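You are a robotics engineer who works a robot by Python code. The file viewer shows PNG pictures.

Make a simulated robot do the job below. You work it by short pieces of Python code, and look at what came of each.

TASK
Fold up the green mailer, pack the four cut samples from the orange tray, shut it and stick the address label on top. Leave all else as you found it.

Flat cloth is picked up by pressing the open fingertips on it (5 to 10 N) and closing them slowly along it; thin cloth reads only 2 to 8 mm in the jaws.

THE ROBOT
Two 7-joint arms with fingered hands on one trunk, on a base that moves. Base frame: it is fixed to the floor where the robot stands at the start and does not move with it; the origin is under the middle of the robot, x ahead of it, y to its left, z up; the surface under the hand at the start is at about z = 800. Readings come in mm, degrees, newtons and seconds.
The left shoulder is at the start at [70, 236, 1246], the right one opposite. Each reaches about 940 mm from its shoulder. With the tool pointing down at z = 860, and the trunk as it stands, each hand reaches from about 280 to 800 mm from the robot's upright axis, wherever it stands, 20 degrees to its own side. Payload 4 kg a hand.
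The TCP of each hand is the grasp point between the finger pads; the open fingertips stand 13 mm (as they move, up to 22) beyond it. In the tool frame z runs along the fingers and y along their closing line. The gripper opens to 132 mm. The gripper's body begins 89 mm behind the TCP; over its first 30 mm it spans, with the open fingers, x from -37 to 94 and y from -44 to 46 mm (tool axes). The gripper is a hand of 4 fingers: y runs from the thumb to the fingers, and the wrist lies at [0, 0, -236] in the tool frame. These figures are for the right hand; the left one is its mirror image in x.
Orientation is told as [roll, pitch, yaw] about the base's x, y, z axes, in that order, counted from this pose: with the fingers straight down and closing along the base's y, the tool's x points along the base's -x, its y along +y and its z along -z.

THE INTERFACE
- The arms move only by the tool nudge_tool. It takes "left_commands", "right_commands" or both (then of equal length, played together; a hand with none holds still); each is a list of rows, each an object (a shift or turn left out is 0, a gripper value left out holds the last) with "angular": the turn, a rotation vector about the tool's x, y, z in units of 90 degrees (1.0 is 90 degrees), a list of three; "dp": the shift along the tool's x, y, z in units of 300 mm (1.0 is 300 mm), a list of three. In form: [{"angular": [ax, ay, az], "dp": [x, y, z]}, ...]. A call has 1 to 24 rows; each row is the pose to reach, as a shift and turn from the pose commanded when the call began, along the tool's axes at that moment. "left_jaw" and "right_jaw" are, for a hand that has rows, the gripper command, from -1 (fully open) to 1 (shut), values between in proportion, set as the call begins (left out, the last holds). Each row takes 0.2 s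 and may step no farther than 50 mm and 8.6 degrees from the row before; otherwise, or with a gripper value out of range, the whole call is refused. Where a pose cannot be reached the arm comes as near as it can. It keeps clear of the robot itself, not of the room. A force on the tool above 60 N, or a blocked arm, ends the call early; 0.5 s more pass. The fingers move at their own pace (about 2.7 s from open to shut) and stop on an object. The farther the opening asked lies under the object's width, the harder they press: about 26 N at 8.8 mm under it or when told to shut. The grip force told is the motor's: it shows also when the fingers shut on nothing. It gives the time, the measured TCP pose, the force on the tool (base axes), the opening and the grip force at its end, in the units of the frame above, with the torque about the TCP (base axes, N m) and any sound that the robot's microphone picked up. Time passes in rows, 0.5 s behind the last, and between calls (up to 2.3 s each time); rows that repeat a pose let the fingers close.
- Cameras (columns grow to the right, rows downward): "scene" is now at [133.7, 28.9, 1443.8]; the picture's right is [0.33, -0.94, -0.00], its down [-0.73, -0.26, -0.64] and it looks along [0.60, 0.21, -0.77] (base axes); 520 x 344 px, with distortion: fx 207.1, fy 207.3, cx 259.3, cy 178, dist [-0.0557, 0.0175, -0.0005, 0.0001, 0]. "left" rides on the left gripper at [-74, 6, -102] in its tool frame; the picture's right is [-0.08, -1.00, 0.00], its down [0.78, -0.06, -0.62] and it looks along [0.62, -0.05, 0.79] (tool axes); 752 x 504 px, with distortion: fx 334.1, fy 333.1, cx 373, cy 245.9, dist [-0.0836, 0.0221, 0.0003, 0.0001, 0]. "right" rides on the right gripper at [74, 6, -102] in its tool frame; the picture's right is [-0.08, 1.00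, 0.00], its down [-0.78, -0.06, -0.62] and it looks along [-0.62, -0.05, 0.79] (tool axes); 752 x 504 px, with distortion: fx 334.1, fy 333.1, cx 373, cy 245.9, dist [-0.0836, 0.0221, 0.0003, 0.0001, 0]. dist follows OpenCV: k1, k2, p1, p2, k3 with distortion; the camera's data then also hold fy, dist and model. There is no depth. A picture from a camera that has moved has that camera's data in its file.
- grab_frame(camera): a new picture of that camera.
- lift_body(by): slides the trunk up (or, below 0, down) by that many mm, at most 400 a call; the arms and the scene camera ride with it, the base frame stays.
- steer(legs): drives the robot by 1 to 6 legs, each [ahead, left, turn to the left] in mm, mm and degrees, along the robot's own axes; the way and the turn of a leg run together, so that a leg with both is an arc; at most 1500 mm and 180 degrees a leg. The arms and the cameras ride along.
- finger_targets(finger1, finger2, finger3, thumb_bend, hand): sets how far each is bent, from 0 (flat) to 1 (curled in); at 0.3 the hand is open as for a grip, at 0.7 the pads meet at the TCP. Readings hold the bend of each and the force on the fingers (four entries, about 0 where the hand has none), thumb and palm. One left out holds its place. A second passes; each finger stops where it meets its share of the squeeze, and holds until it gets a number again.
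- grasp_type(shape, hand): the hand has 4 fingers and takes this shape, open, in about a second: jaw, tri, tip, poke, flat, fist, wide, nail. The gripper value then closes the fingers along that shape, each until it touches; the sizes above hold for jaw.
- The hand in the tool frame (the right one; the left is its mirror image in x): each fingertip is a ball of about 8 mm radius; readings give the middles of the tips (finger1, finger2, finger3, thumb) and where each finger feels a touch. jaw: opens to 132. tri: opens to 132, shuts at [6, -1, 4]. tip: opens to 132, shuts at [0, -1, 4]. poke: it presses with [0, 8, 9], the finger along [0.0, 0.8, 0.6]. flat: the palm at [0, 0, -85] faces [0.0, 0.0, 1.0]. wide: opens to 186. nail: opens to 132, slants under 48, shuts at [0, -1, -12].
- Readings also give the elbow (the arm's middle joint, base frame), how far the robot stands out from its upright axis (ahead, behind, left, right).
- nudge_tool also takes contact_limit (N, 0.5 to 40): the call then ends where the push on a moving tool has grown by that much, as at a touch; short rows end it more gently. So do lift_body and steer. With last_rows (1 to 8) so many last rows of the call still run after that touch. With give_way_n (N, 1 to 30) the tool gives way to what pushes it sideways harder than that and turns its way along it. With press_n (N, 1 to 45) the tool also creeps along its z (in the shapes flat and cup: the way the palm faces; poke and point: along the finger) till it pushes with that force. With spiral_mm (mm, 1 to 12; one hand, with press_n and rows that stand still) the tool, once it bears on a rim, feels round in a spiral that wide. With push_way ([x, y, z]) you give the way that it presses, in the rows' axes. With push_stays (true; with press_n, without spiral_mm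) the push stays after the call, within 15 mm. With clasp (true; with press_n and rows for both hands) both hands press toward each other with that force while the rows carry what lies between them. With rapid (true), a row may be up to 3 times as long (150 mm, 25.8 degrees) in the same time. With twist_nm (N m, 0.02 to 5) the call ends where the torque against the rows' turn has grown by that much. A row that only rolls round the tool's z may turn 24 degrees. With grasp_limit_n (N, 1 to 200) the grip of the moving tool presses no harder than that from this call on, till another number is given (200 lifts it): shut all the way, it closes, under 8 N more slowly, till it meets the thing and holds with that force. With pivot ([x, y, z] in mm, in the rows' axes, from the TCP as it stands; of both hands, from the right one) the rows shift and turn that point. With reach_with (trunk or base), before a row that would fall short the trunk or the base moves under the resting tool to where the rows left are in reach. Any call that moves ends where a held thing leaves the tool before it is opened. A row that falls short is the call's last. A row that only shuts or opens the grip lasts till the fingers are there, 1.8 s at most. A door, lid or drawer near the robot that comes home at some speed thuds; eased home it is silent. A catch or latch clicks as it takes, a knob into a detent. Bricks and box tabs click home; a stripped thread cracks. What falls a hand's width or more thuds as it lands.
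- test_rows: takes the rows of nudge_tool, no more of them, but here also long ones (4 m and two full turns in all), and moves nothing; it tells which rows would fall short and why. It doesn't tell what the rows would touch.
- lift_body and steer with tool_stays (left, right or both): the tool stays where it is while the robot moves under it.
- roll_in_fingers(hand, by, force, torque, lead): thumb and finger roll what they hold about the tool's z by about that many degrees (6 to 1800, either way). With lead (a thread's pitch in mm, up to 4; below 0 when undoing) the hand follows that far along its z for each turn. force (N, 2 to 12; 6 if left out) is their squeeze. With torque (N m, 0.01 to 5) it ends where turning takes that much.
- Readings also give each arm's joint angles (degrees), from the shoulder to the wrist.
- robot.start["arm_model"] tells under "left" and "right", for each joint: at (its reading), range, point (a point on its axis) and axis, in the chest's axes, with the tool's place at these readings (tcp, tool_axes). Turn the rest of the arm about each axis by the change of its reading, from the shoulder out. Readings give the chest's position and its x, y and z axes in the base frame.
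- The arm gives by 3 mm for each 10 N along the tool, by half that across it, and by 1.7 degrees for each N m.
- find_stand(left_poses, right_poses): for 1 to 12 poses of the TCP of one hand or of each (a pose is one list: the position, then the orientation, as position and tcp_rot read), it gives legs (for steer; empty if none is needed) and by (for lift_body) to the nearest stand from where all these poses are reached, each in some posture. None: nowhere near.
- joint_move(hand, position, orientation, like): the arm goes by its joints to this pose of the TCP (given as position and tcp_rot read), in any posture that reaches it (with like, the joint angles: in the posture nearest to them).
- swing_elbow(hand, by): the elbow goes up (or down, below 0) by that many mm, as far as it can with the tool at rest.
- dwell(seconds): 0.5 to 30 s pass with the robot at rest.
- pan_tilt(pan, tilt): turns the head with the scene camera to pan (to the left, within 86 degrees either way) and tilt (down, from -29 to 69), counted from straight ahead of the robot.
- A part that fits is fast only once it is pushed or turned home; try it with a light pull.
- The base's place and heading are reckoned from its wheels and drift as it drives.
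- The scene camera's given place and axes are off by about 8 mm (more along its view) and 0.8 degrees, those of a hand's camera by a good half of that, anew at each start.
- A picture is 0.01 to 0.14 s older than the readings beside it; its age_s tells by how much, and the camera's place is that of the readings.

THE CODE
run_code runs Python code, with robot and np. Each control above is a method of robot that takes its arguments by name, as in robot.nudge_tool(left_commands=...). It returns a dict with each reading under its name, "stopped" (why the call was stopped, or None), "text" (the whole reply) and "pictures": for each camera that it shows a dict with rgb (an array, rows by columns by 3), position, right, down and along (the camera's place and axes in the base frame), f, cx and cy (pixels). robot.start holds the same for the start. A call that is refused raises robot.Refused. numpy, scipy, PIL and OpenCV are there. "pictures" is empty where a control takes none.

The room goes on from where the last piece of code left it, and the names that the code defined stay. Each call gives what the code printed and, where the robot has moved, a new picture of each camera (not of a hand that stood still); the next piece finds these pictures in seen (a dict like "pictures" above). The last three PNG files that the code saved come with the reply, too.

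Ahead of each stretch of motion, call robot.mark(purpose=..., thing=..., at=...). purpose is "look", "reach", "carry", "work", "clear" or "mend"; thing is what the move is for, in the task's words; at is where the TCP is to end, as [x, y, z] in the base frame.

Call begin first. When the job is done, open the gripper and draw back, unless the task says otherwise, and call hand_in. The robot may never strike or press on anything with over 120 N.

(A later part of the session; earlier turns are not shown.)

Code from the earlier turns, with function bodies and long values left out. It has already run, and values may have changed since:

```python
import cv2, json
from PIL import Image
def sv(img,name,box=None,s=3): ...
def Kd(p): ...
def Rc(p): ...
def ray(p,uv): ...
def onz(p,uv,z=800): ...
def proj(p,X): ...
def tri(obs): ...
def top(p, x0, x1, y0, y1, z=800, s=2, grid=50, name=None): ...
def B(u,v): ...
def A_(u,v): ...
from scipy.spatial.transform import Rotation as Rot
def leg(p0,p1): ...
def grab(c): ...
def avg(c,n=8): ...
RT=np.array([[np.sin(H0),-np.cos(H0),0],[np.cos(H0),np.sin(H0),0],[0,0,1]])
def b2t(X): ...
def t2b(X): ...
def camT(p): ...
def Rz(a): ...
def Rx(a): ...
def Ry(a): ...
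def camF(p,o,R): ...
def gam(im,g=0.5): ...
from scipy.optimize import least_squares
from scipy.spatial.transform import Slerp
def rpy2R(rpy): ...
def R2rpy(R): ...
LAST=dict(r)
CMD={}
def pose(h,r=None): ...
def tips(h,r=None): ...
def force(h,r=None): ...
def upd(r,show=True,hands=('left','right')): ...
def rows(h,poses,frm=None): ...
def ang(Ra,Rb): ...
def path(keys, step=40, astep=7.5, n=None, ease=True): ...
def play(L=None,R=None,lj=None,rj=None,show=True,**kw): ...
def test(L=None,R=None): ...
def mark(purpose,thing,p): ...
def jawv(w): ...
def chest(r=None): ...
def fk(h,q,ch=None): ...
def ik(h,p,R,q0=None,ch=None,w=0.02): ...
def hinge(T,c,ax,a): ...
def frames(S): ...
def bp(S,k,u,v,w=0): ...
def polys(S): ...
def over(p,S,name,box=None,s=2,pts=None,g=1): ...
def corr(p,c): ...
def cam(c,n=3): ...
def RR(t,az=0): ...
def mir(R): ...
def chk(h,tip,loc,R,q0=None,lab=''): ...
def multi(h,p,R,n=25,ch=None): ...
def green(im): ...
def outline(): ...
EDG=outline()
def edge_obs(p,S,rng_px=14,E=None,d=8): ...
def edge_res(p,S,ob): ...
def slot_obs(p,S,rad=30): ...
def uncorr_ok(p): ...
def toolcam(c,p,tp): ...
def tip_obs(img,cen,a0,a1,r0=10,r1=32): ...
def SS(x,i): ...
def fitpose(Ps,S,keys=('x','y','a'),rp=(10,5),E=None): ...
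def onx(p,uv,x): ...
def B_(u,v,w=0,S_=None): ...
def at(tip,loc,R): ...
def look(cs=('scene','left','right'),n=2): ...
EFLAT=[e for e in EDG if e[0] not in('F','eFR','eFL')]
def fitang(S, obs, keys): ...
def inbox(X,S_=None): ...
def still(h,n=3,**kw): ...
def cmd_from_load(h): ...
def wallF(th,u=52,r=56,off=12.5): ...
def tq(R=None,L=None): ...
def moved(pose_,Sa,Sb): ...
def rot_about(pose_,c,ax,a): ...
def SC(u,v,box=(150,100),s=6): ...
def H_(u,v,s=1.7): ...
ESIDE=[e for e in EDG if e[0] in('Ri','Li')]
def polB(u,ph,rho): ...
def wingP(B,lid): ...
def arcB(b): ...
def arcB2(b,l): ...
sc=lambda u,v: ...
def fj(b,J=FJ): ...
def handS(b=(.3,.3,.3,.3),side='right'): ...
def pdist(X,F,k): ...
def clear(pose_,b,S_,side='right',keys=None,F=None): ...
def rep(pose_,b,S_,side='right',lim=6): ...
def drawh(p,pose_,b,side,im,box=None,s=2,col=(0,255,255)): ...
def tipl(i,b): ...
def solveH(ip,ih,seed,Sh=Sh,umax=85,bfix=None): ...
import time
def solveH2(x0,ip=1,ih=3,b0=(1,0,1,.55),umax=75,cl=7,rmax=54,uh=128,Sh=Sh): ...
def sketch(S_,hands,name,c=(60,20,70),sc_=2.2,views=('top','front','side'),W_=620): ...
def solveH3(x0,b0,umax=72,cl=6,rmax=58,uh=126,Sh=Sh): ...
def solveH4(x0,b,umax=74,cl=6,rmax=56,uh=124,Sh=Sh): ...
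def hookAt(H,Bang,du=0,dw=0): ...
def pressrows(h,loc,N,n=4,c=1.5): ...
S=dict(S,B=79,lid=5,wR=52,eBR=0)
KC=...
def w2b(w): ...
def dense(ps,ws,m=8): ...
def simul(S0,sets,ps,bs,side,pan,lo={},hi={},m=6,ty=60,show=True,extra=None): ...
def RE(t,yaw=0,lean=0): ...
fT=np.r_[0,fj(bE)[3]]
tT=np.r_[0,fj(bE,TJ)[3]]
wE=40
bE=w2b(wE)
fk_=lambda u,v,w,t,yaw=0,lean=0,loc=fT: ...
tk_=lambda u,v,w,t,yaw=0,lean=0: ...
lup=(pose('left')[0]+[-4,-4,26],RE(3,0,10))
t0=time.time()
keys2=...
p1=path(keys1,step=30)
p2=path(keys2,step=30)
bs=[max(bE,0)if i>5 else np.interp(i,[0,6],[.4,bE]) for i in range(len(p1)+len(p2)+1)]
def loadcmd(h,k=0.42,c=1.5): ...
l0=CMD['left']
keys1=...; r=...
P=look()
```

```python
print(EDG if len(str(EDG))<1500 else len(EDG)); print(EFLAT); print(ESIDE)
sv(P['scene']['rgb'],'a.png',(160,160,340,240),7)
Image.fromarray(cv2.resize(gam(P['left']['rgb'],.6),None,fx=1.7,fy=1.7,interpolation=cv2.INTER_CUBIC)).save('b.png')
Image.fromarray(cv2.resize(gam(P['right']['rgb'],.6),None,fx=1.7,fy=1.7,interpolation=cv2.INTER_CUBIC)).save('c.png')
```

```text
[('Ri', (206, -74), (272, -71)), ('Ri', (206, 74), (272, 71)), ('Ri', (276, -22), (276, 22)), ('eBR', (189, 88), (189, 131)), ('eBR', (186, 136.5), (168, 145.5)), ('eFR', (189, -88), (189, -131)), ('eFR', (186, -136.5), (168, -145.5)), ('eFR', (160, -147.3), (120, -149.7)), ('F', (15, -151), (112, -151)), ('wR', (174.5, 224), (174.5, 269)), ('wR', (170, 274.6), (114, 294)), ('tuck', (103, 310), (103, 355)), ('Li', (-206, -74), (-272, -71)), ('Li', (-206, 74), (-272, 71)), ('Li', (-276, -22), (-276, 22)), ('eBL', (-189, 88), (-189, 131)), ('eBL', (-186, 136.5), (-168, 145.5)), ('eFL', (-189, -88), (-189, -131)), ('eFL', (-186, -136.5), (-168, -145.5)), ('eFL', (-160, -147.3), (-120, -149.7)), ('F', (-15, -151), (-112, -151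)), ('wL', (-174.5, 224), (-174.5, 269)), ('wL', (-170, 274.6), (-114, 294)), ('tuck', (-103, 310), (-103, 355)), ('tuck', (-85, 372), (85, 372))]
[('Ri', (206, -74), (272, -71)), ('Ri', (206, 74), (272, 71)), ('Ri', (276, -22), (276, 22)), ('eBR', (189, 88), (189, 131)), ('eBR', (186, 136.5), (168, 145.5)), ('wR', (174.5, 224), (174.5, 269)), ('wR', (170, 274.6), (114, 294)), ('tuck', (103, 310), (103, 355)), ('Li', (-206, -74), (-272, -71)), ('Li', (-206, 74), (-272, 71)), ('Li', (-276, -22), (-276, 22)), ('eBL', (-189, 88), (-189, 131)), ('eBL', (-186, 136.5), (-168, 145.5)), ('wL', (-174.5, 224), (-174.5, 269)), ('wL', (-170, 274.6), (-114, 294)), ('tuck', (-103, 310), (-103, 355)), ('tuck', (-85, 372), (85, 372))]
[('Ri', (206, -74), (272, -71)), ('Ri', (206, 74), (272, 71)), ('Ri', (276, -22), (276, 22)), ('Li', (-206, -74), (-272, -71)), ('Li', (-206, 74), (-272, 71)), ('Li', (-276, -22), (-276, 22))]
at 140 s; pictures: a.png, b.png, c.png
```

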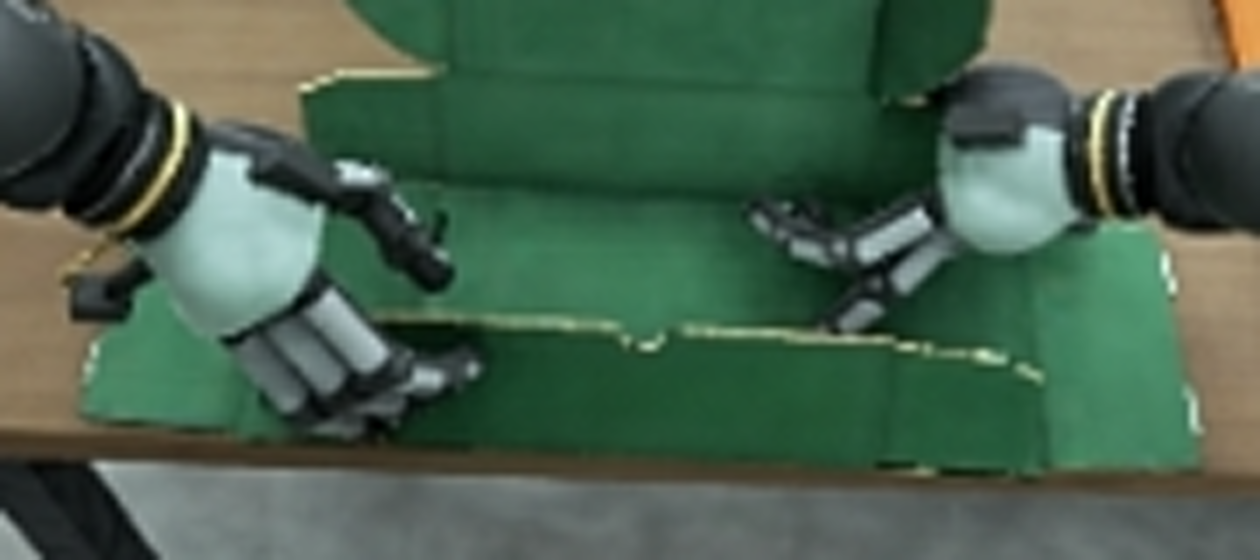

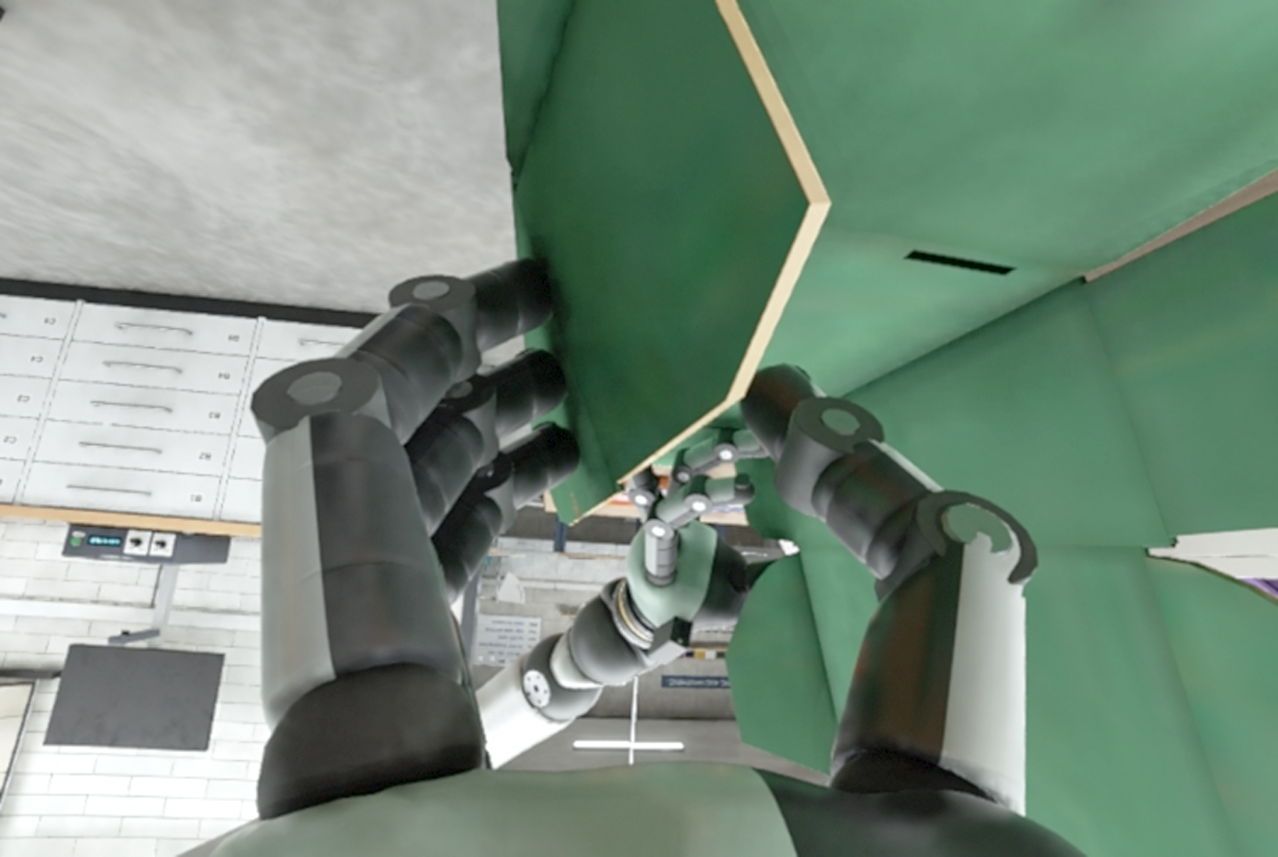

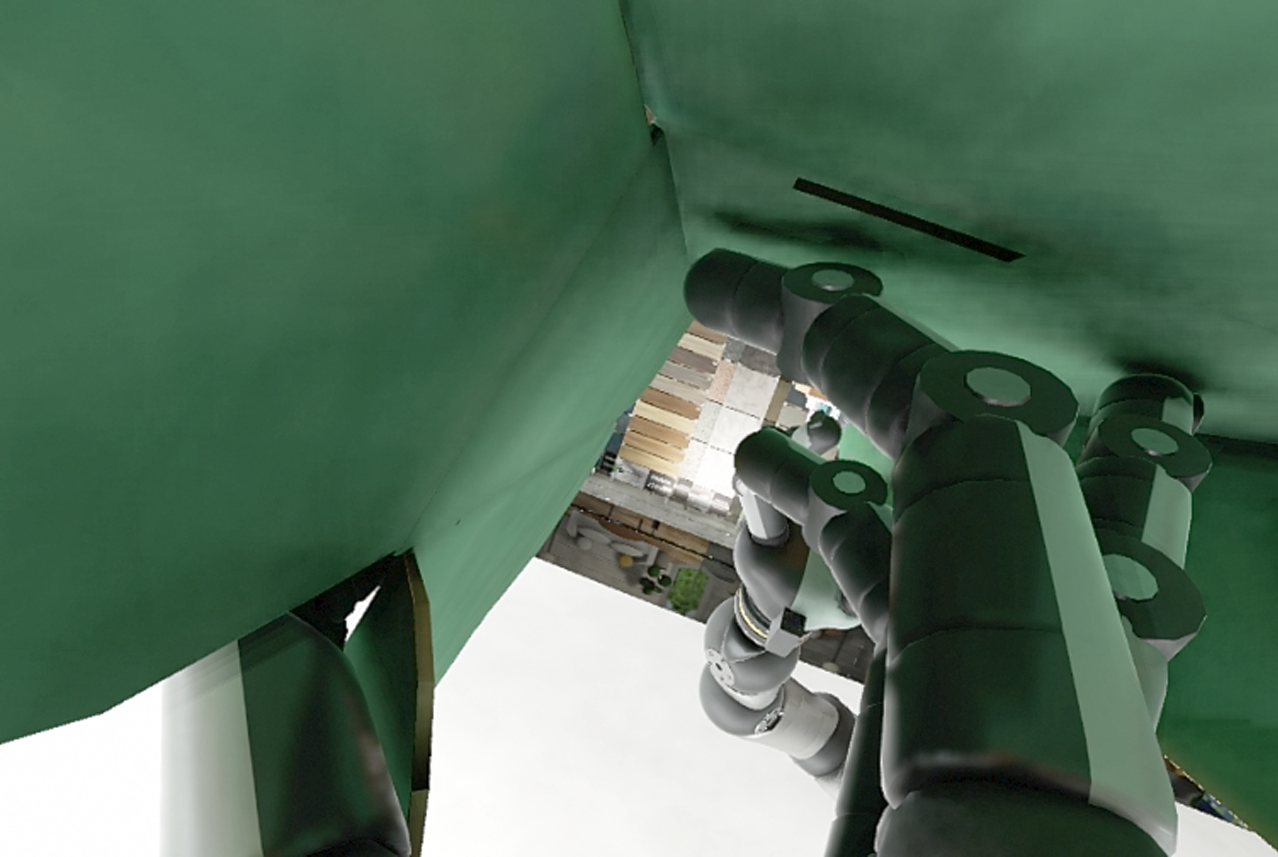

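```python
s7=lambda u,v:SC(u,v,(160,160),7)
obs=[(P['scene'],'Li',(-276,-71),s7(80,418)),(P['scene'],'Ri',(276,-71),s7(1200,466)),(P['scene'],'Ri',(276,71),s7(1157,226)),
(P['left'],'base',(-119,77.5),H_(1083,279)),(P['left'],'B',(-116,153),H_(1172,545)),(P['left'],'eFL',(-189,-135),H_(820,203)),(P['left'],'eFL',(-165,-147),H_(734,400)),(P['left'],'eFL',(-116,-150),H_(622,483)),
(P['right'],'base',(119,77.5),H_(655,124)),(P['right'],'eBR',(165,147),H_(103,712)),(P['right'],'eBR',(116,150),H_(398,552)),(P['right'],'base',(113,57),H_(797,184)),(P['right'],'base',(113,25),H_(1015,259)),(P['left'],'base',(-113,25),H_(910,255)),(P['left'],'base',(-113,57),H_(1010,270)),
(P['scene'],'F',(0,-151),s7(645,328))]
Sg=fitang(dict(S,F=125,eFL=15,a=-2),obs,['x','y','a','F','eFL','B','eBR'])
over(P['left'],Sg,'a.png',s=1.7,g=.7);over(P['scene'],Sg,'b.png',box=(150,100,350,260),s=6)
print([inbox(t,Sg).round() for t in tips('left')]);print([inbox(t,Sg).round() for t in tips('right')])
```

```text
{'x': 35.4, 'y': 439.0, 'a': -2.7, 'F': 107.5, 'eFL': 15.4, 'B': 76.9, 'eBR': -1.3} [ -0.4  -1.6   1.    0.4   1.    0.2   7.8 -11.8   4.4  -7.4   3.5 -13.6  -5.  -14.2 -15.5  -6.8  -3.2   0.7 -10.6  13.5   4.6  -0.6  -3.2   1.3  -2.9   2.3   4.2  -9.6
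   4.6  -7.3  -0.9   1.5]
[array([-113.,  -74.,   29.]), array([-95., -69.,  44.]), array([-77., -64.,  58.]), array([-102.,  -11.,   45.])]
[array([82., 60., 14.]), array([ 77., -27.,   9.]), array([57., 37., 47.]), array([ 77., 102.,  57.])]
at 140 s; pictures: a.png, b.png
```

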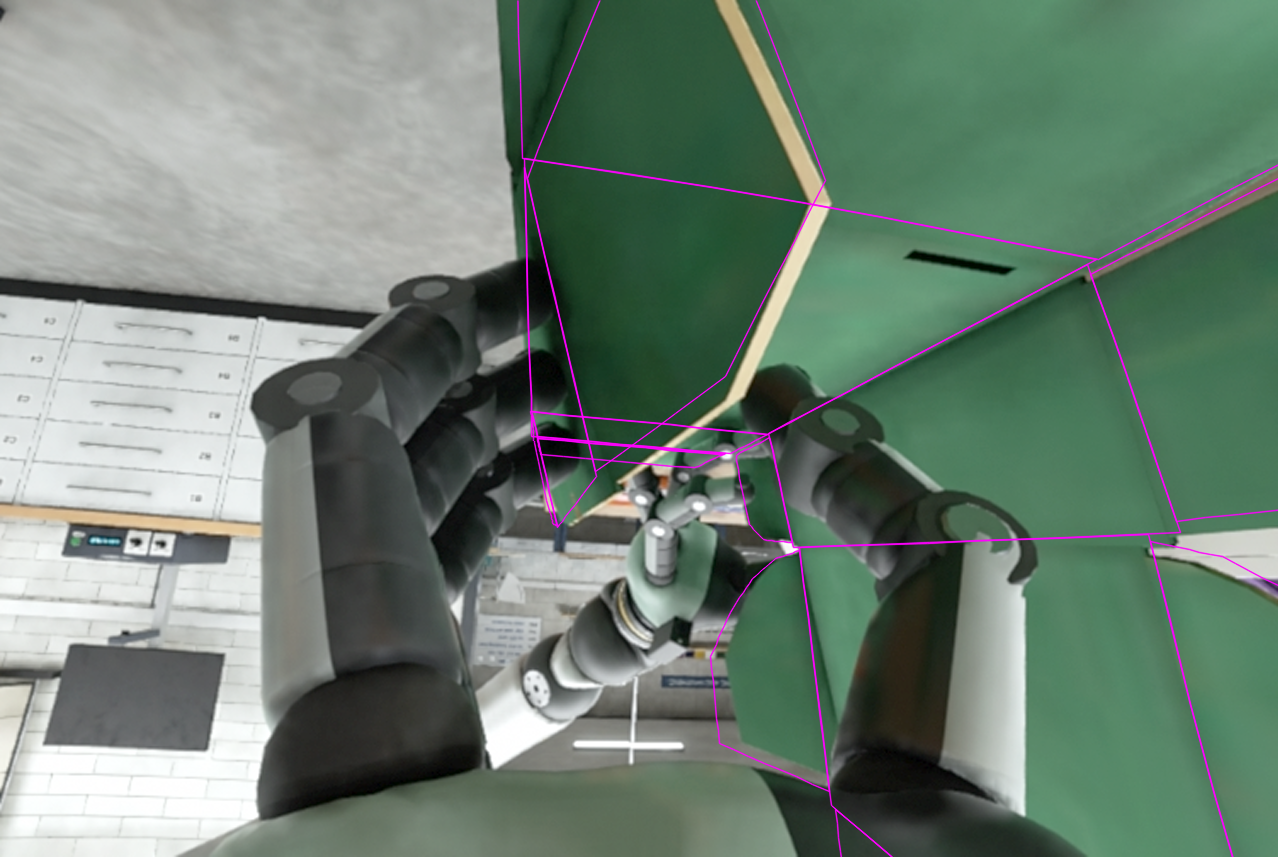

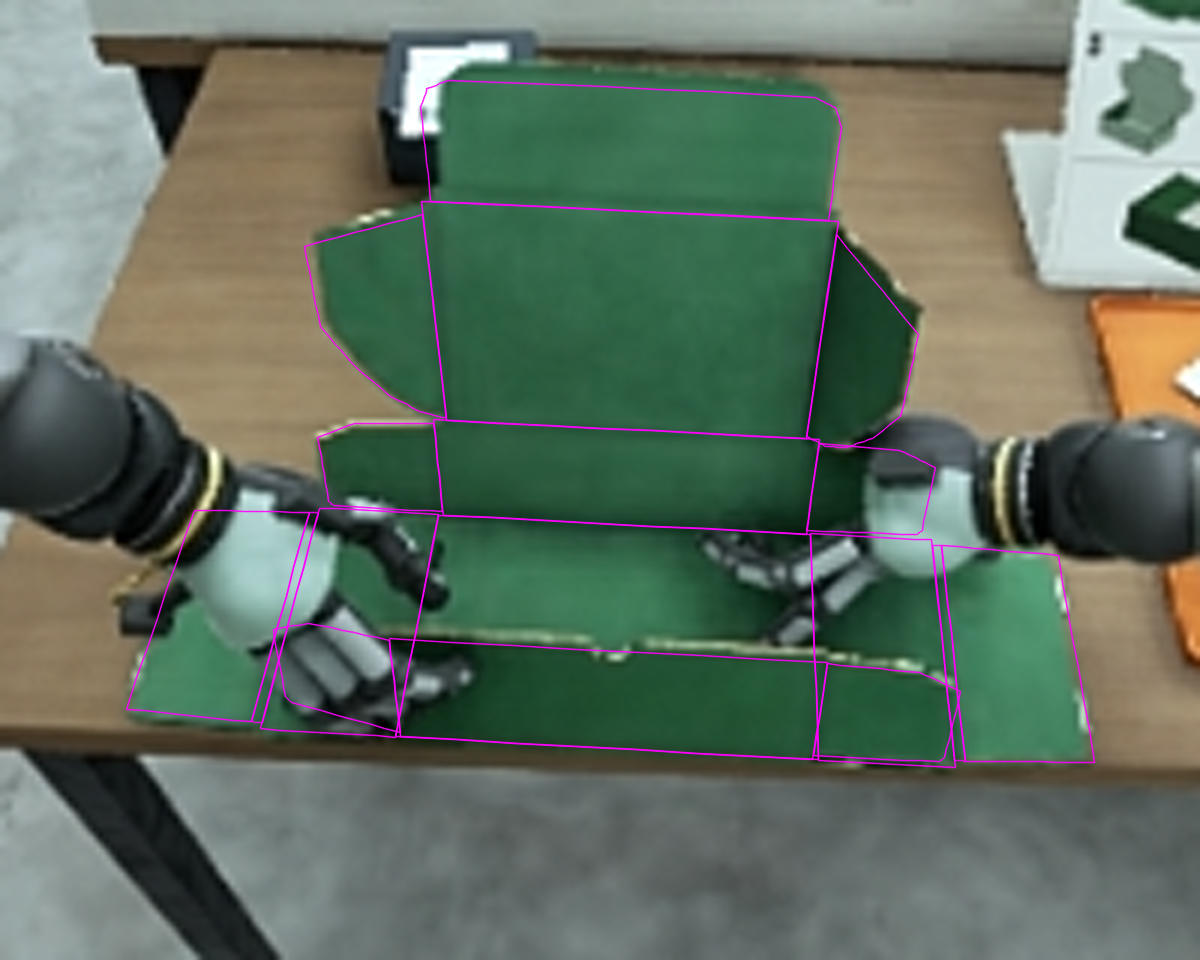

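```python
Sold=dict(S);S=dict(Sg,F=108,B=77,eBR=0)
KC.update(F=.16,B=.16,eFL=.055,eBL=.055,eFR=.055,eBR=.055)
sp=lambda d,w=.25: w*np.logaddexp(0,-d/w)
def corner_pen(s,F):
    o=[]
    for n,sg in(('L',-1),('R',1)):
        for e,sv_ in(('eF',-1),('eB',1)):
            X=(F[e+n]@[186*sg,80.5*sv_,0,1])[:3];Lb=(X-F['base'][:3,3])@F['base'][:3,:3];Lp=(X-F[n][:3,3])@F[n][:3,:3]
            o.append(4*sp(min(Lb[2],Lp[2])))
    return np.array(o)
def simul(S0,sets,ps,bs,side,pan,lo={},hi={},m=6,ty=60,show=True,extra=corner_pen):
    ks=list(sets);st=np.array([sets[k] for k in ks],float);x=np.array([S0.get(k,0.) for k in ks],float);kk=np.sqrt([KC[k] for k in ks])
    L=np.array([lo.get(k,-60) for k in ks]);Hh=np.array([hi.get(k,136) for k in ks]);out=[]
    for j,(p,b) in enumerate(dense(ps,bs,m)):
        Pp,Rr,N=handS(b*np.ones(4),side);X=p[0]+Pp@p[1].T
        s=dict(S0);s.update(zip(ks,x));F=frames(s)
        near={k:np.where(pdist(X,F[k],k)-Rr<25)[0] for k in pan}
        def f(x):
            s=dict(S0);s.update(zip(ks,x));F=frames(s)
            return np.concatenate([kk*(x-st)]+[4*sp(pdist(X[i],F[k],k)-Rr[i]) for k,i in near.items() if len(i)]+[3*sp(x-L),3*sp(Hh-x)]+([extra(s,F)] if extra else []))
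        x=least_squares(f,x+1e-3,max_nfev=60,x_scale=1.,ftol=1e-7).x if False else lsq(f,x)
        st=np.clip(st,x-ty,x+ty);s=dict(S0);s.update(zip(ks,x.round(1)))
        if j%m==m-1:
            out.append(s)
            if show: print(j//m,inbox(p[0],S0).round(),dict(zip(ks,[int(round(v)) for v in x])),'|',rep(p,b*np.ones(4),s,side,lim=1.))
    print('set',dict(zip(ks,[int(v) for v in st.round()])));return out
def lsq(f,x,it=14,mx=4.):
    r=f(x);c=r@r;lam=.02
    for _ in range(it):
        J=np.array([(f(x+1e-3*e)-r)/1e-3 for e in np.eye(len(x))]).T
        for _ in range(6):
            d=-np.linalg.solve(J.T@J+lam*np.eye(len(x)),J.T@r);d*=min(1,mx/max(1e-9,np.abs(d).max()))
            r2=f(x+d)
            if r2@r2<c: break
            lam*=4
        else: break
        x=x+d;r=r2;c=r@r;lam/=3
        if np.abs(d).max()<.05:break
    return x
Sk=S;S=Sold
ks_=[fk_(-150,-118,44,20),fk_(-162,-80,44,25),fk_(-150,-46,44,30),fk_(-118,-33,44,35),fk_(-90,-42,44,38)];pp=[ks_[0]]+path(ks_,step=20)
t0=time.time();o=simul(Sold,{'F':74,'eFL':0},pp,[bE]*len(pp),'left',['F','eFL'],m=6);print(time.time()-t0)
S=Sk
```

```text
0 [-160.  -74.   49.] {'F': 75, 'eFL': 1} | eFL/f3T 0
1 [-164.  -55.   49.] {'F': 87, 'eFL': 17} | eFL/f3T -0
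2 [-160.  -32.   48.] {'F': 93, 'eFL': 56} | eFL/f3T -1
3 [-150.  -14.   48.] {'F': 74, 'eFL': 89} | eFL/f3T -0
4 [-128.   -5.   48.] {'F': 70, 'eFL': 109} | eFL/f3T -0
5 [-109.   -6.   48.] {'F': 67, 'eFL': 124} | eFL/f3T -0, eFL/f3d 1
6 [-93. -13.  48.] {'F': 64, 'eFL': 136} | eFL/f3T -0, eFL/f3d 0
set {'F': 74, 'eFL': 76}
0.7078502178192139
at 140 s; pictures: none, as the robot has not moved
```

```python
Bm=frames(S)['base'];CMD['left']=loadcmd('left')
tT=np.array(LAST['left_fingertips'][3])
keys=[CMD['left'],tk_(-103,-45,40,28),tk_(-101,-62,16,15,1,4),tk_(-100,-74,11.5,12,2,6),tk_(-98,-98,11,10,6,6)]
pl=path(keys,step=14,astep=6);print(len(pl))
for ps in pl: print(inbox(ps[0]+ps[1]@tT).round(),rep(ps,[bE]*4,dict(S,F=74,eFL=0),'left',4))
mark('mend','green mailer',pl[-1][0])
r=play(L=pl);P=look()
S1=fitpose([P['scene']],dict(S,x=29,y=426,a=4,F=55,eFL=0),E=ESIDE)
over(P['left'],S1,'a.png',s=1.7,g=.7);over(P['scene'],S1,'b.png',box=(150,100,350,260),s=6)
```

```text
8
[-102.  -22.   43.] F/f1T -5, F/f1d -7, F/f2T 0, F/f2d -10, F/f2m -11, F/f3d -5, F/f3m -3, eFL/f1T -5, eFL/f1d -9, eFL/f1m -6, eFL/f1p -1, eFL/f2d -1, eFL/f2m -8
[-103.  -35.   42.] F/f1T -1, F/f1d 2, F/f2T -6, F/f2d -4, F/f2m 1, F/f3T -9, F/f3d -8, F/f3m 1, eFL/f1T -2, eFL/f1d -0, eFL/f2d 2, eFL/f2m 1
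[-103.  -46.   40.] F/f3T 3
[-102.  -54.   28.] 
[-101.  -62.   16.] 
[-100.  -75.   11.] base/thT 2, F/thT -2, F/thd 2
[-99. -87.  11.] F/thT -5, F/thd -10
[-98. -98.  11.] F/thd -10, F/thm -6, F/thp -1, eFL/thd 3, eFL/thm 1, eFL/thp -0
t 141.9 stopped: None
   left_touch [None, None, None, [-1.1, -26.2, 7.8]]
   right_still pressing with 26
   right_touch [None, [4.3, 116.4, -16.7], None, [-4.2, -12.9, -3.4]]
   left joints allow a turn about the tool's z of [170.0, -180.0]
  left [-65.9 318.3 815.6] z [ 17.  12. -98.] y [  6. -99. -11.] F [0.9 3.3 0.7] M [ 6.  0. -3.] w 42.5 g 0.0 ff [0.0, 0.0, 0.1, 0.1, 3.2, 0.0] q [  94.   37. -122.  125.  -52.  -20.   -6.]
  right [109.5 507.9 845.8] z [-83.  33. -45.] y [-14. -91. -39.] F [ 0.6  5.3 25.6] M [-259.   -4.   12.] w 32.5 g 13.3 ff [0.0, 25.9, 0.0, 0.0, 0.6, 0.0] q [  71.   47. -112.   92.    2.   15.  -51.]
fit {'x': 30.3, 'y': 429.2, 'a': 0.6} [14] rms 0.19
at 142 s; pictures: scene, right, left, a.png, b.png
```

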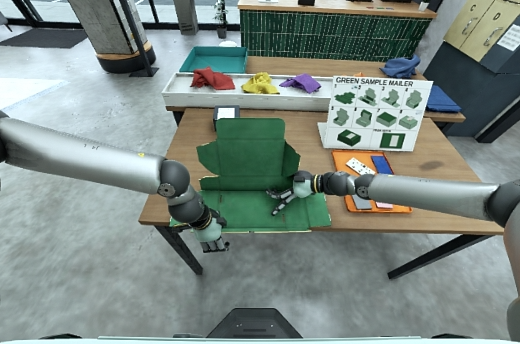

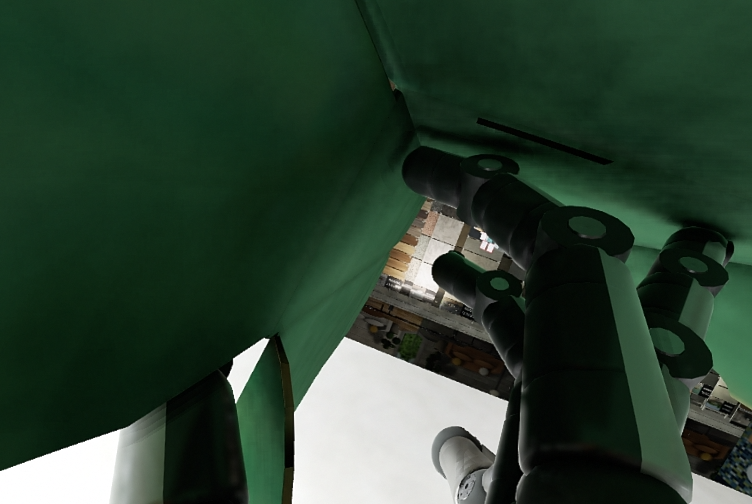

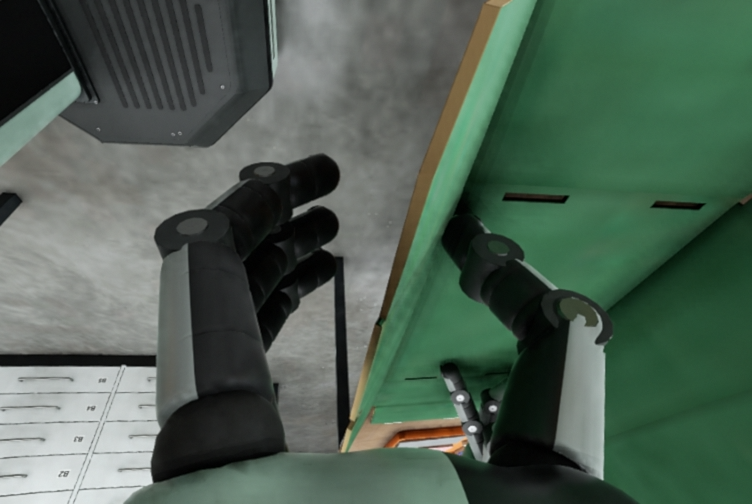

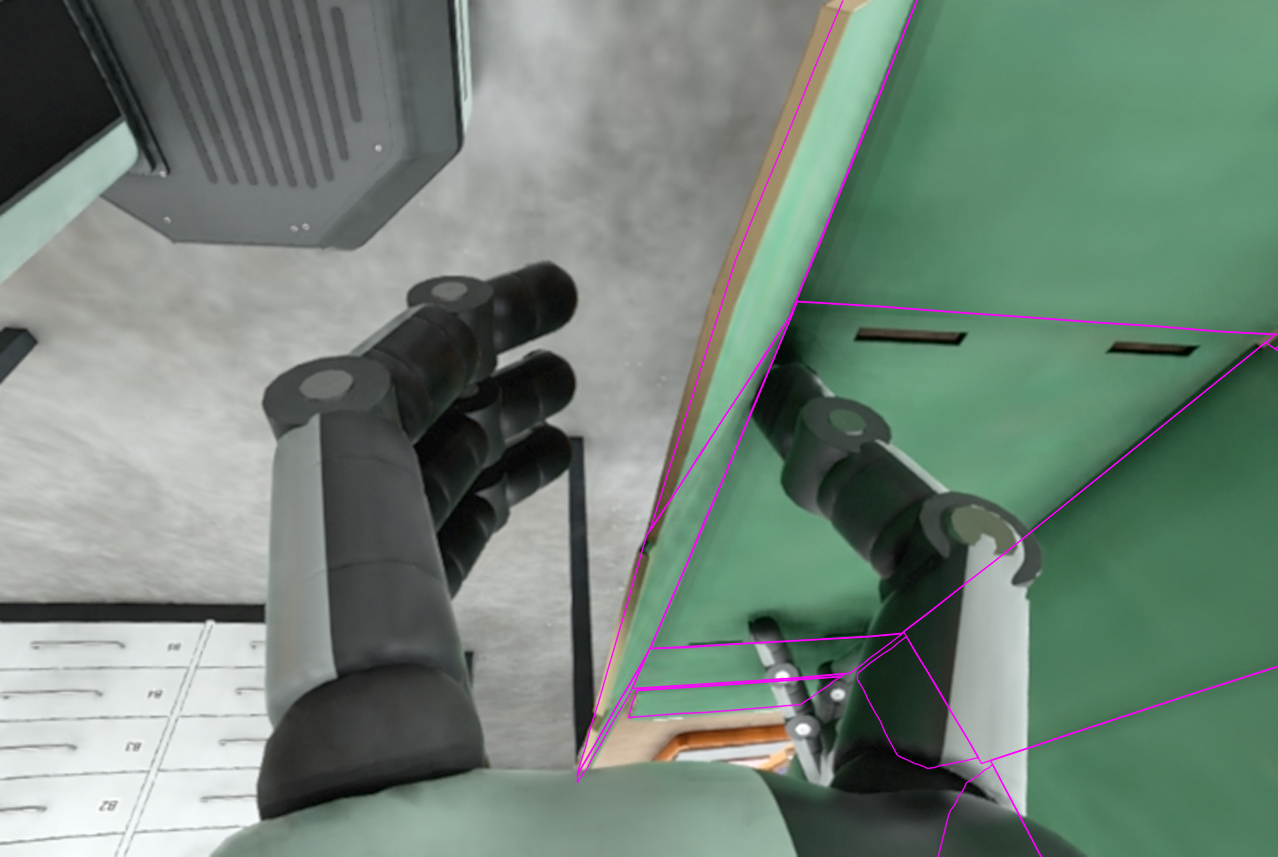

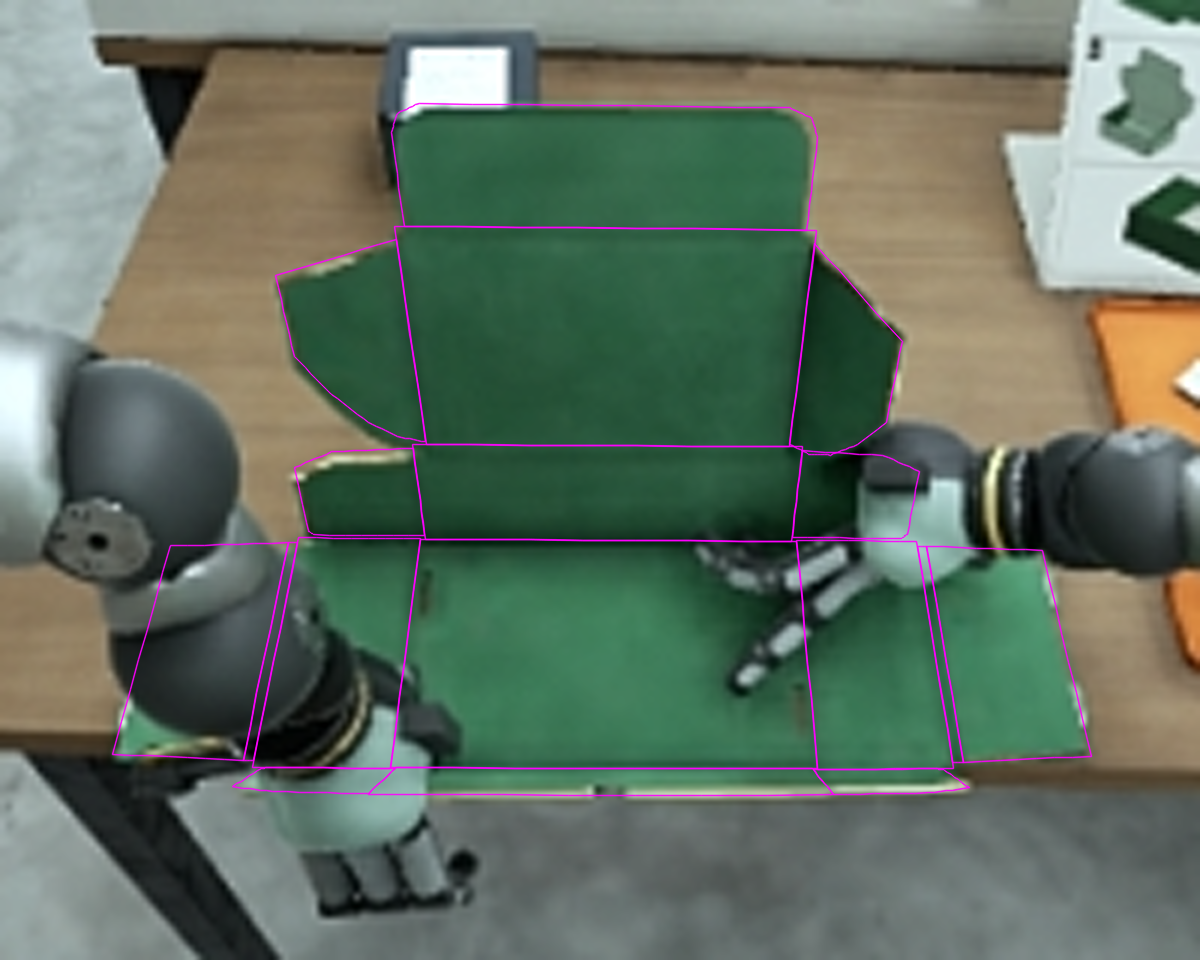

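```python
p,R=CMD['left'];pl=[(p+np.array([1.5,-15,-1.])*t,R) for t in (.3,.7,1)]
r=play(L=pl);P=look()
S1=fitpose([P['scene'],P['left']],dict(S,x=28,y=424,a=4,F=55,eFL=0),E=ESIDE)
over(P['left'],S1,'a.png',s=1.7,g=.7);over(P['scene'],S1,'b.png',box=(150,100,350,260),s=6)
def overh(S_,u): 
    X=bp(S_,'base',u,-72);return 364.2-.028*(X[0]+22)-X[1]
print(overh(S1,-250),overh(S1,0),overh(S1,250))
```

```text
t 143.0 stopped: None
   left_touch [None, None, None, [-0.2, -23.0, 7.7]]
   right_still pressing with 26
   right_touch [None, [3.3, 118.6, -18.8], None, [-3.7, -22.4, -22.2]]
   left joints allow a turn about the tool's z of [170.0, -180.0]
  left [-64.5 302.5 816.4] z [ 17.  12. -98.] y [  6. -99. -11.] F [1.8 3.6 2.2] M [10.  2. -4.] w 39.7 g 0.0 ff [0.0, 0.0, 0.0, 0.0, 4.5, 0.0] q [  94.   37. -122.  128.  -52.  -22.   -4.]
  right [107.3 505.8 845.1] z [-83.  33. -45.] y [-15. -91. -39.] F [-2.   2.3 23.4] M [-269.    8.  -16.] w 32.1 g 12.4 ff [0.1, 24.5, 0.1, 0.0, 0.5, 0.0] q [  71.   47. -111.   93.    2.   15.  -50.]
fit {'x': 30.3, 'y': 422.0, 'a': 4.1} [12, 12] rms 1.12
37.26364408694138 12.407197523253274 -12.449249040434836
at 143 s; pictures: scene, left, a.png, b.png
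```

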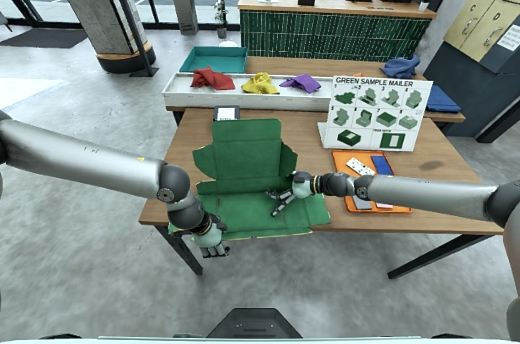

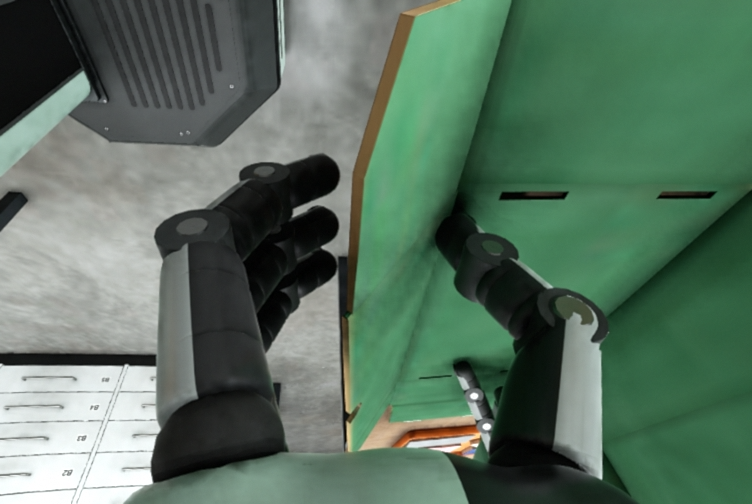

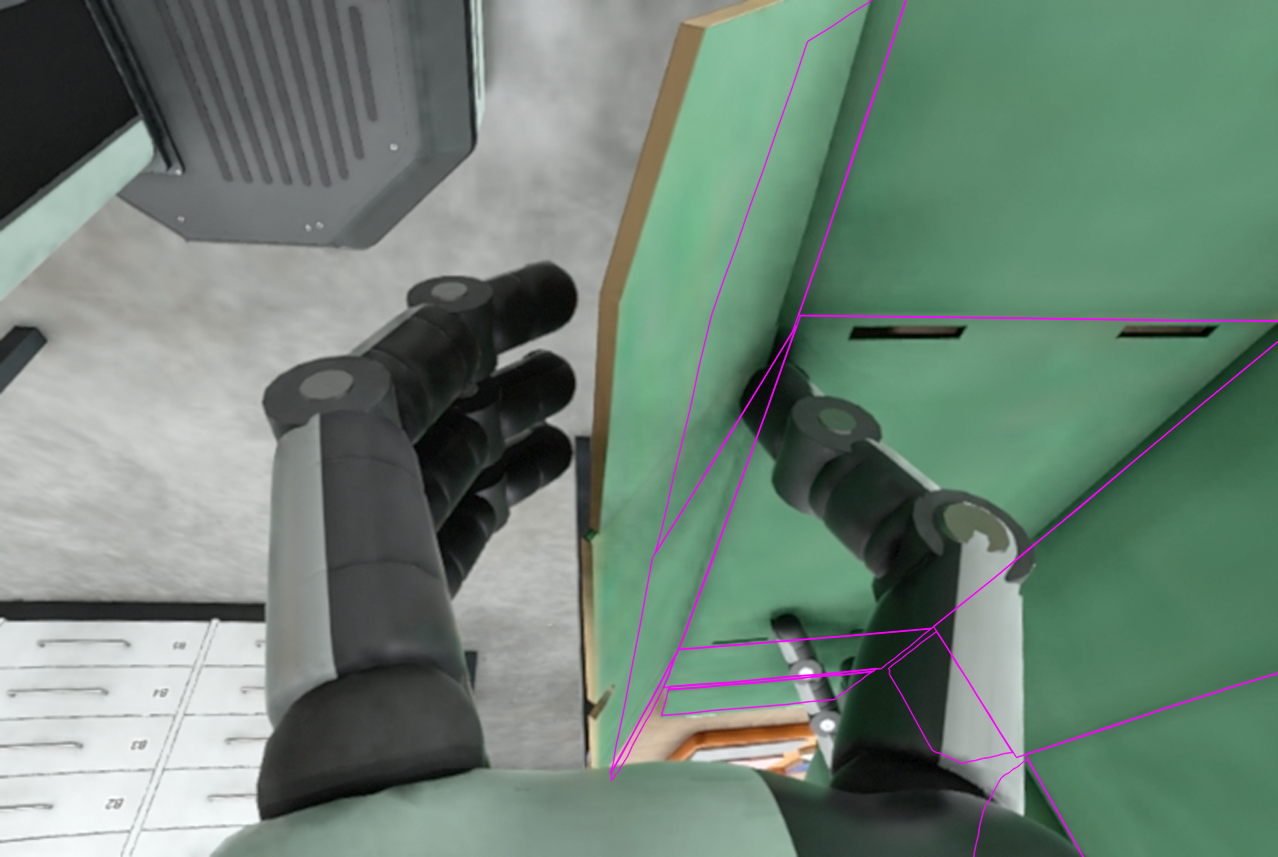

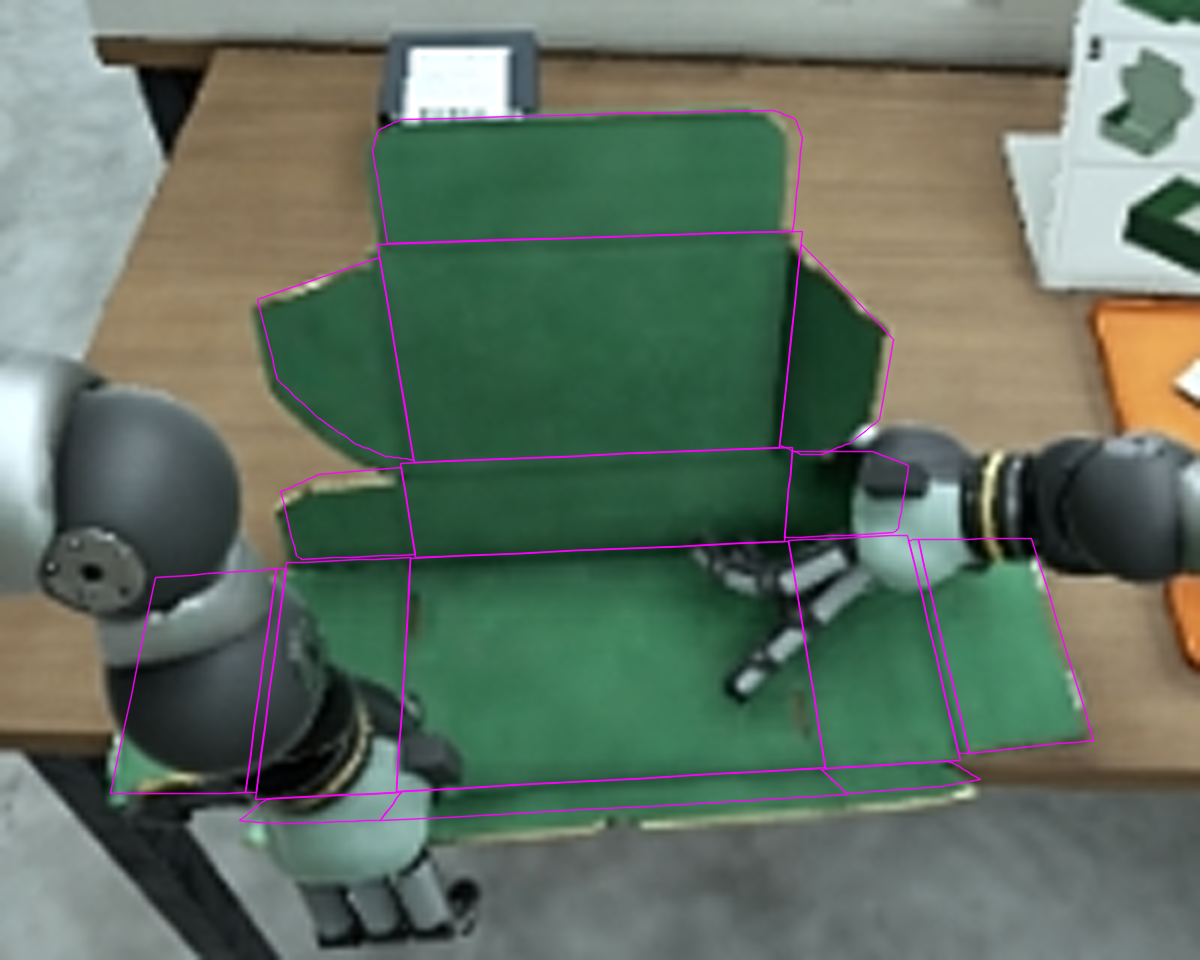

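```python
obs=[(P['left'],'base',(-113,-57),H_(850,333)),(P['left'],'base',(-113,-25),H_(963,332)),(P['left'],'base',(-113,25),H_(1119,333)),(P['left'],'base',(-113,57),H_(1213,331)),(P['left'],'base',(113,-57),H_(713,643)),(P['left'],'base',(113,-25),H_(768,639)),
(P['left'],'eFL',(-189,-135),H_(700,27)),(P['left'],'eFL',(-165,-147),H_(617,298)),(P['scene'],'Ri',(276,-71),SC(1087,742)),(P['scene'],'Ri',(276,71),SC(1025,537)),(P['scene'],'Li',(-276,-71),SC(110,802))]
S=fitang(dict(S1,F=40),obs,['x','y','a','F']);print(overh(S,-250));Bm=frames(S)['base']
def RU(t,yaw=0,lean=0): return Rz(S['a']+yaw)@Rx(lean)@mir(RR(t))
LF={1:np.array([-23,74,5.]),2:np.array([0,74,5.]),3:np.array([23,74,5.])}
uk=lambda i,u,v,w,t=6,yaw=0,lean=0: at(B_(u,v,w),LF[i],RU(t,yaw,lean))
Sf=dict(S,F=72,eFL=0,eBL=0)
for lean in (0,12):
    ks_=[uk(3,-174,-110,32,8,0,lean),uk(3,-171,-78,32,8,0,lean),uk(3,-157,-48,33,7,0,lean*.7),uk(2,-130,-30,34,6,0,lean*.3),uk(1,-106,-33,36,6),uk(1,-86,-44,38,6)]
    pp=[ks_[0]]+path(ks_,step=20,ease=False)
    o=simul(Sf,{'F':72,'eFL':0},pp,[.3]*len(pp),'left',['F','eFL'],m=6)
    q,e=ik('left',*ks_[0]);print(q.round(),e)
```

```text
{'x': 29.5, 'y': 417.5, 'a': 4.7, 'F': 51.0} [-0.2 -0.4  0.  -0.   1.8 -0.6  1.2  0.5 -1.6 -0.2 -1.4 -0.4  0.1  0.4 -0.5  0.5  1.   0.1  0.7  0.5 -0.5  0.7]
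44.31179268273695
0 [-246. -114.   27.] {'F': 76, 'eFL': 11} | eFL/f3d 1, eFL/f3m 0
1 [-244.  -96.   27.] {'F': 79, 'eFL': 24} | eFL/f3d 0, eFL/f3m 0
2 [-236.  -79.   28.] {'F': 78, 'eFL': 43} | eFL/f3T 0, eFL/f3d -0
3 [-226.  -63.   29.] {'F': 76, 'eFL': 61} | eFL/f3T -0, eFL/f3d 0
4 [-217.  -46.   30.] {'F': 73, 'eFL': 76} | eFL/f3T -0
5 [-205.  -31.   31.] {'F': 71, 'eFL': 86} | eFL/f2T 0, eFL/f3T -0
6 [-192.  -16.   32.] {'F': 70, 'eFL': 100} | eFL/f1T -0
7 [-177.  -11.   34.] {'F': 69, 'eFL': 115} | eFL/f1T -0
8 [-160.  -21.   35.] {'F': 66, 'eFL': 134} | eFL/f1T -0
set {'F': 72, 'eFL': 74}
[  86.   67. -110.  131.  -65.  -13.   65.] 0.011085976544414648
0 [-246. -113.   22.] {'F': 74, 'eFL': 8} | eFL/f3d 0
1 [-244.  -95.   22.] {'F': 76, 'eFL': 23} | eFL/f3T 0, eFL/f3d 0
2 [-236.  -78.   24.] {'F': 78, 'eFL': 43} | eFL/f3T -0, eFL/f3d 1
3 [-226.  -62.   27.] {'F': 76, 'eFL': 61} | eFL/f3T -0, eFL/f3d 1
4 [-216.  -46.   29.] {'F': 73, 'eFL': 76} | eFL/f3T -0
5 [-205.  -31.   31.] {'F': 71, 'eFL': 85} | eFL/f2T 0, eFL/f3T -0
6 [-192.  -16.   32.] {'F': 70, 'eFL': 100} | eFL/f1T -0
7 [-177.  -11.   34.] {'F': 69, 'eFL': 115} | eFL/f1T -0
8 [-160.  -21.   35.] {'F': 66, 'eFL': 134} | eFL/f1T -0
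set {'F': 72, 'eFL': 74}
[  73.   73. -101.  138.  -61.  -31.   60.] 0.02821335583339778
at 143 s; pictures: none, as the robot has not moved
```

```python
CMD['left']=loadcmd('left');l0=CMD['left'];print(inbox(l0[0]),[inbox(t).round() for t in tips('left')])
kA=uk(3,-174,-114,32,8)
Rk=Slerp([0,1],Rot.from_matrix([l0[1],kA[1]]))
keys=[l0,(B_(-118,-92,30),Rk(.2).as_matrix()),(B_(-178,-92,32),Rk(.55).as_matrix()),kA,uk(3,-171,-78,32,8),uk(3,-157,-48,33,7),uk(2,-130,-30,34,6),uk(1,-106,-33,36,6),uk(1,-85,-45,38,6)]
pl=path(keys,step=26,astep=7.8);print(len(pl))
bs=[np.interp(i,[0,10],[bE,.3]) for i in range(len(pl)+1)]
o=simul(dict(S,F=45),{'F':72,'eFL':0},[pose('left')]+pl,bs,'left',['F','eFL'],m=6)
print(tq(L=pl))
```

```text
[-103.4 -107.4   12.2] [array([-125., -132.,    1.]), array([-103., -134.,    5.]), array([ -80., -136.,   10.]), array([-101.,  -76.,   12.])]
20
0 [-106. -101.   19.] {'F': 72, 'eFL': 0} | 
1 [-111.  -95.   26.] {'F': 72, 'eFL': 0} | 
2 [-117.  -92.   30.] {'F': 72, 'eFL': 0} | 
3 [-127.  -92.   31.] {'F': 72, 'eFL': 0} | 
4 [-140.  -91.   31.] {'F': 72, 'eFL': 0} | 
5 [-156.  -91.   32.] {'F': 72, 'eFL': 0} | 
6 [-172.  -92.   32.] {'F': 72, 'eFL': 0} | 
7 [-187.  -94.   32.] {'F': 72, 'eFL': 0} | eFL/f3m 1
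8 [-205. -104.   31.] {'F': 72, 'eFL': 0} | 
9 [-224. -116.   29.] {'F': 72, 'eFL': 0} | 
10 [-239. -129.   28.] {'F': 72, 'eFL': 0} | 
11 [-247. -136.   27.] {'F': 72, 'eFL': 0} | 
12 [-247. -127.   27.] {'F': 73, 'eFL': 3} | eFL/f3d 0
13 [-244.  -96.   27.] {'F': 79, 'eFL': 24} | eFL/f3d 0, eFL/f3m 0
14 [-232.  -73.   29.] {'F': 78, 'eFL': 50} | eFL/f3T -0, eFL/f3d 0
15 [-220.  -51.   30.] {'F': 74, 'eFL': 71} | eFL/f3T -0, eFL/f3d 1
16 [-206.  -33.   31.] {'F': 71, 'eFL': 85} | eFL/f3T -0
17 [-191.  -15.   32.] {'F': 70, 'eFL': 101} | eFL/f1T -0
18 [-175.  -11.   34.] {'F': 69, 'eFL': 116} | eFL/f1T -0
19 [-159.  -22.   35.] {'F': 66, 'eFL': 135} | eFL/f1T -0
set {'F': 72, 'eFL': 75}
every row is in reach
at 143 s; pictures: scene
```

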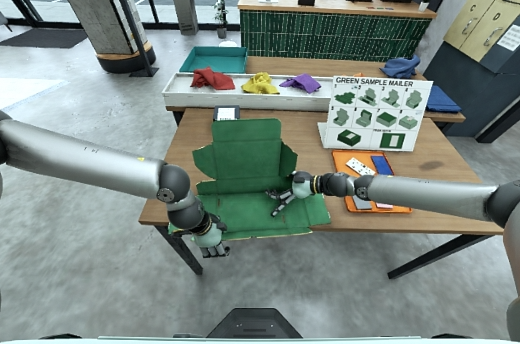

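```python
kA=uk(3,-174,-118,32,8)
keys=[l0,(B_(-118,-96,30),Rk(.2).as_matrix()),(B_(-180,-102,32),Rk(.55).as_matrix()),kA,uk(3,-171,-80,32,8),uk(3,-157,-49,33,7),uk(2,-130,-31,34,6),uk(1,-106,-34,36,6),uk(1,-85,-46,38,6)]
pl=path(keys,step=26,astep=7.8)
mark('work','front left ear of the green mailer',pl[-1][0])
r=play(L=pl,lj=-1);P=look();print([inbox(t).round() for t in tips('left')])
Se=dict(S,F=66,eFL=135)
over(P['left'],Se,'a.png',s=1.7,g=.7);over(P['scene'],Se,'b.png',box=(150,100,350,260),s=6)
```

```text
t 148.2 stopped: None
   left_touch [[-27.8, 82.5, 10.7], None, None, None]
   right_still pressing with 26
   right_touch [None, [4.7, 118.4, -19.2], None, [-3.7, -23.0, -22.1]]
   left joints allow a turn about the tool's z of [250.0, -100.0]
  left [-126.1  380.1  837.5] z [ 10.   0. -99.] y [99.  8. 10.] F [-0.7  1.   0.6] M [ 4.  2. -2.] w 131.7 g 0.1 ff [0.6, 0.0, 0.0, 0.1, 0.0, 0.0] q [  95.   41. -116.  111.  -62.   -3.   73.]
  right [106.6 506.1 843.4] z [-83.  33. -45.] y [-15. -91. -38.] F [-2.1  2.7 25.8] M [-281.    7.  -19.] w 32.1 g 12.9 ff [0.1, 25.6, 0.0, 0.0, 0.8, 0.0] q [  71.   47. -112.   92.    3.   15.  -50.]
[array([-83., -48.,  37.]), array([-84., -24.,  37.]), array([-84.,  -2.,  37.]), array([-233.,  -25.,   22.])]
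at 148 s; pictures: scene, left, a.png, b.png
```

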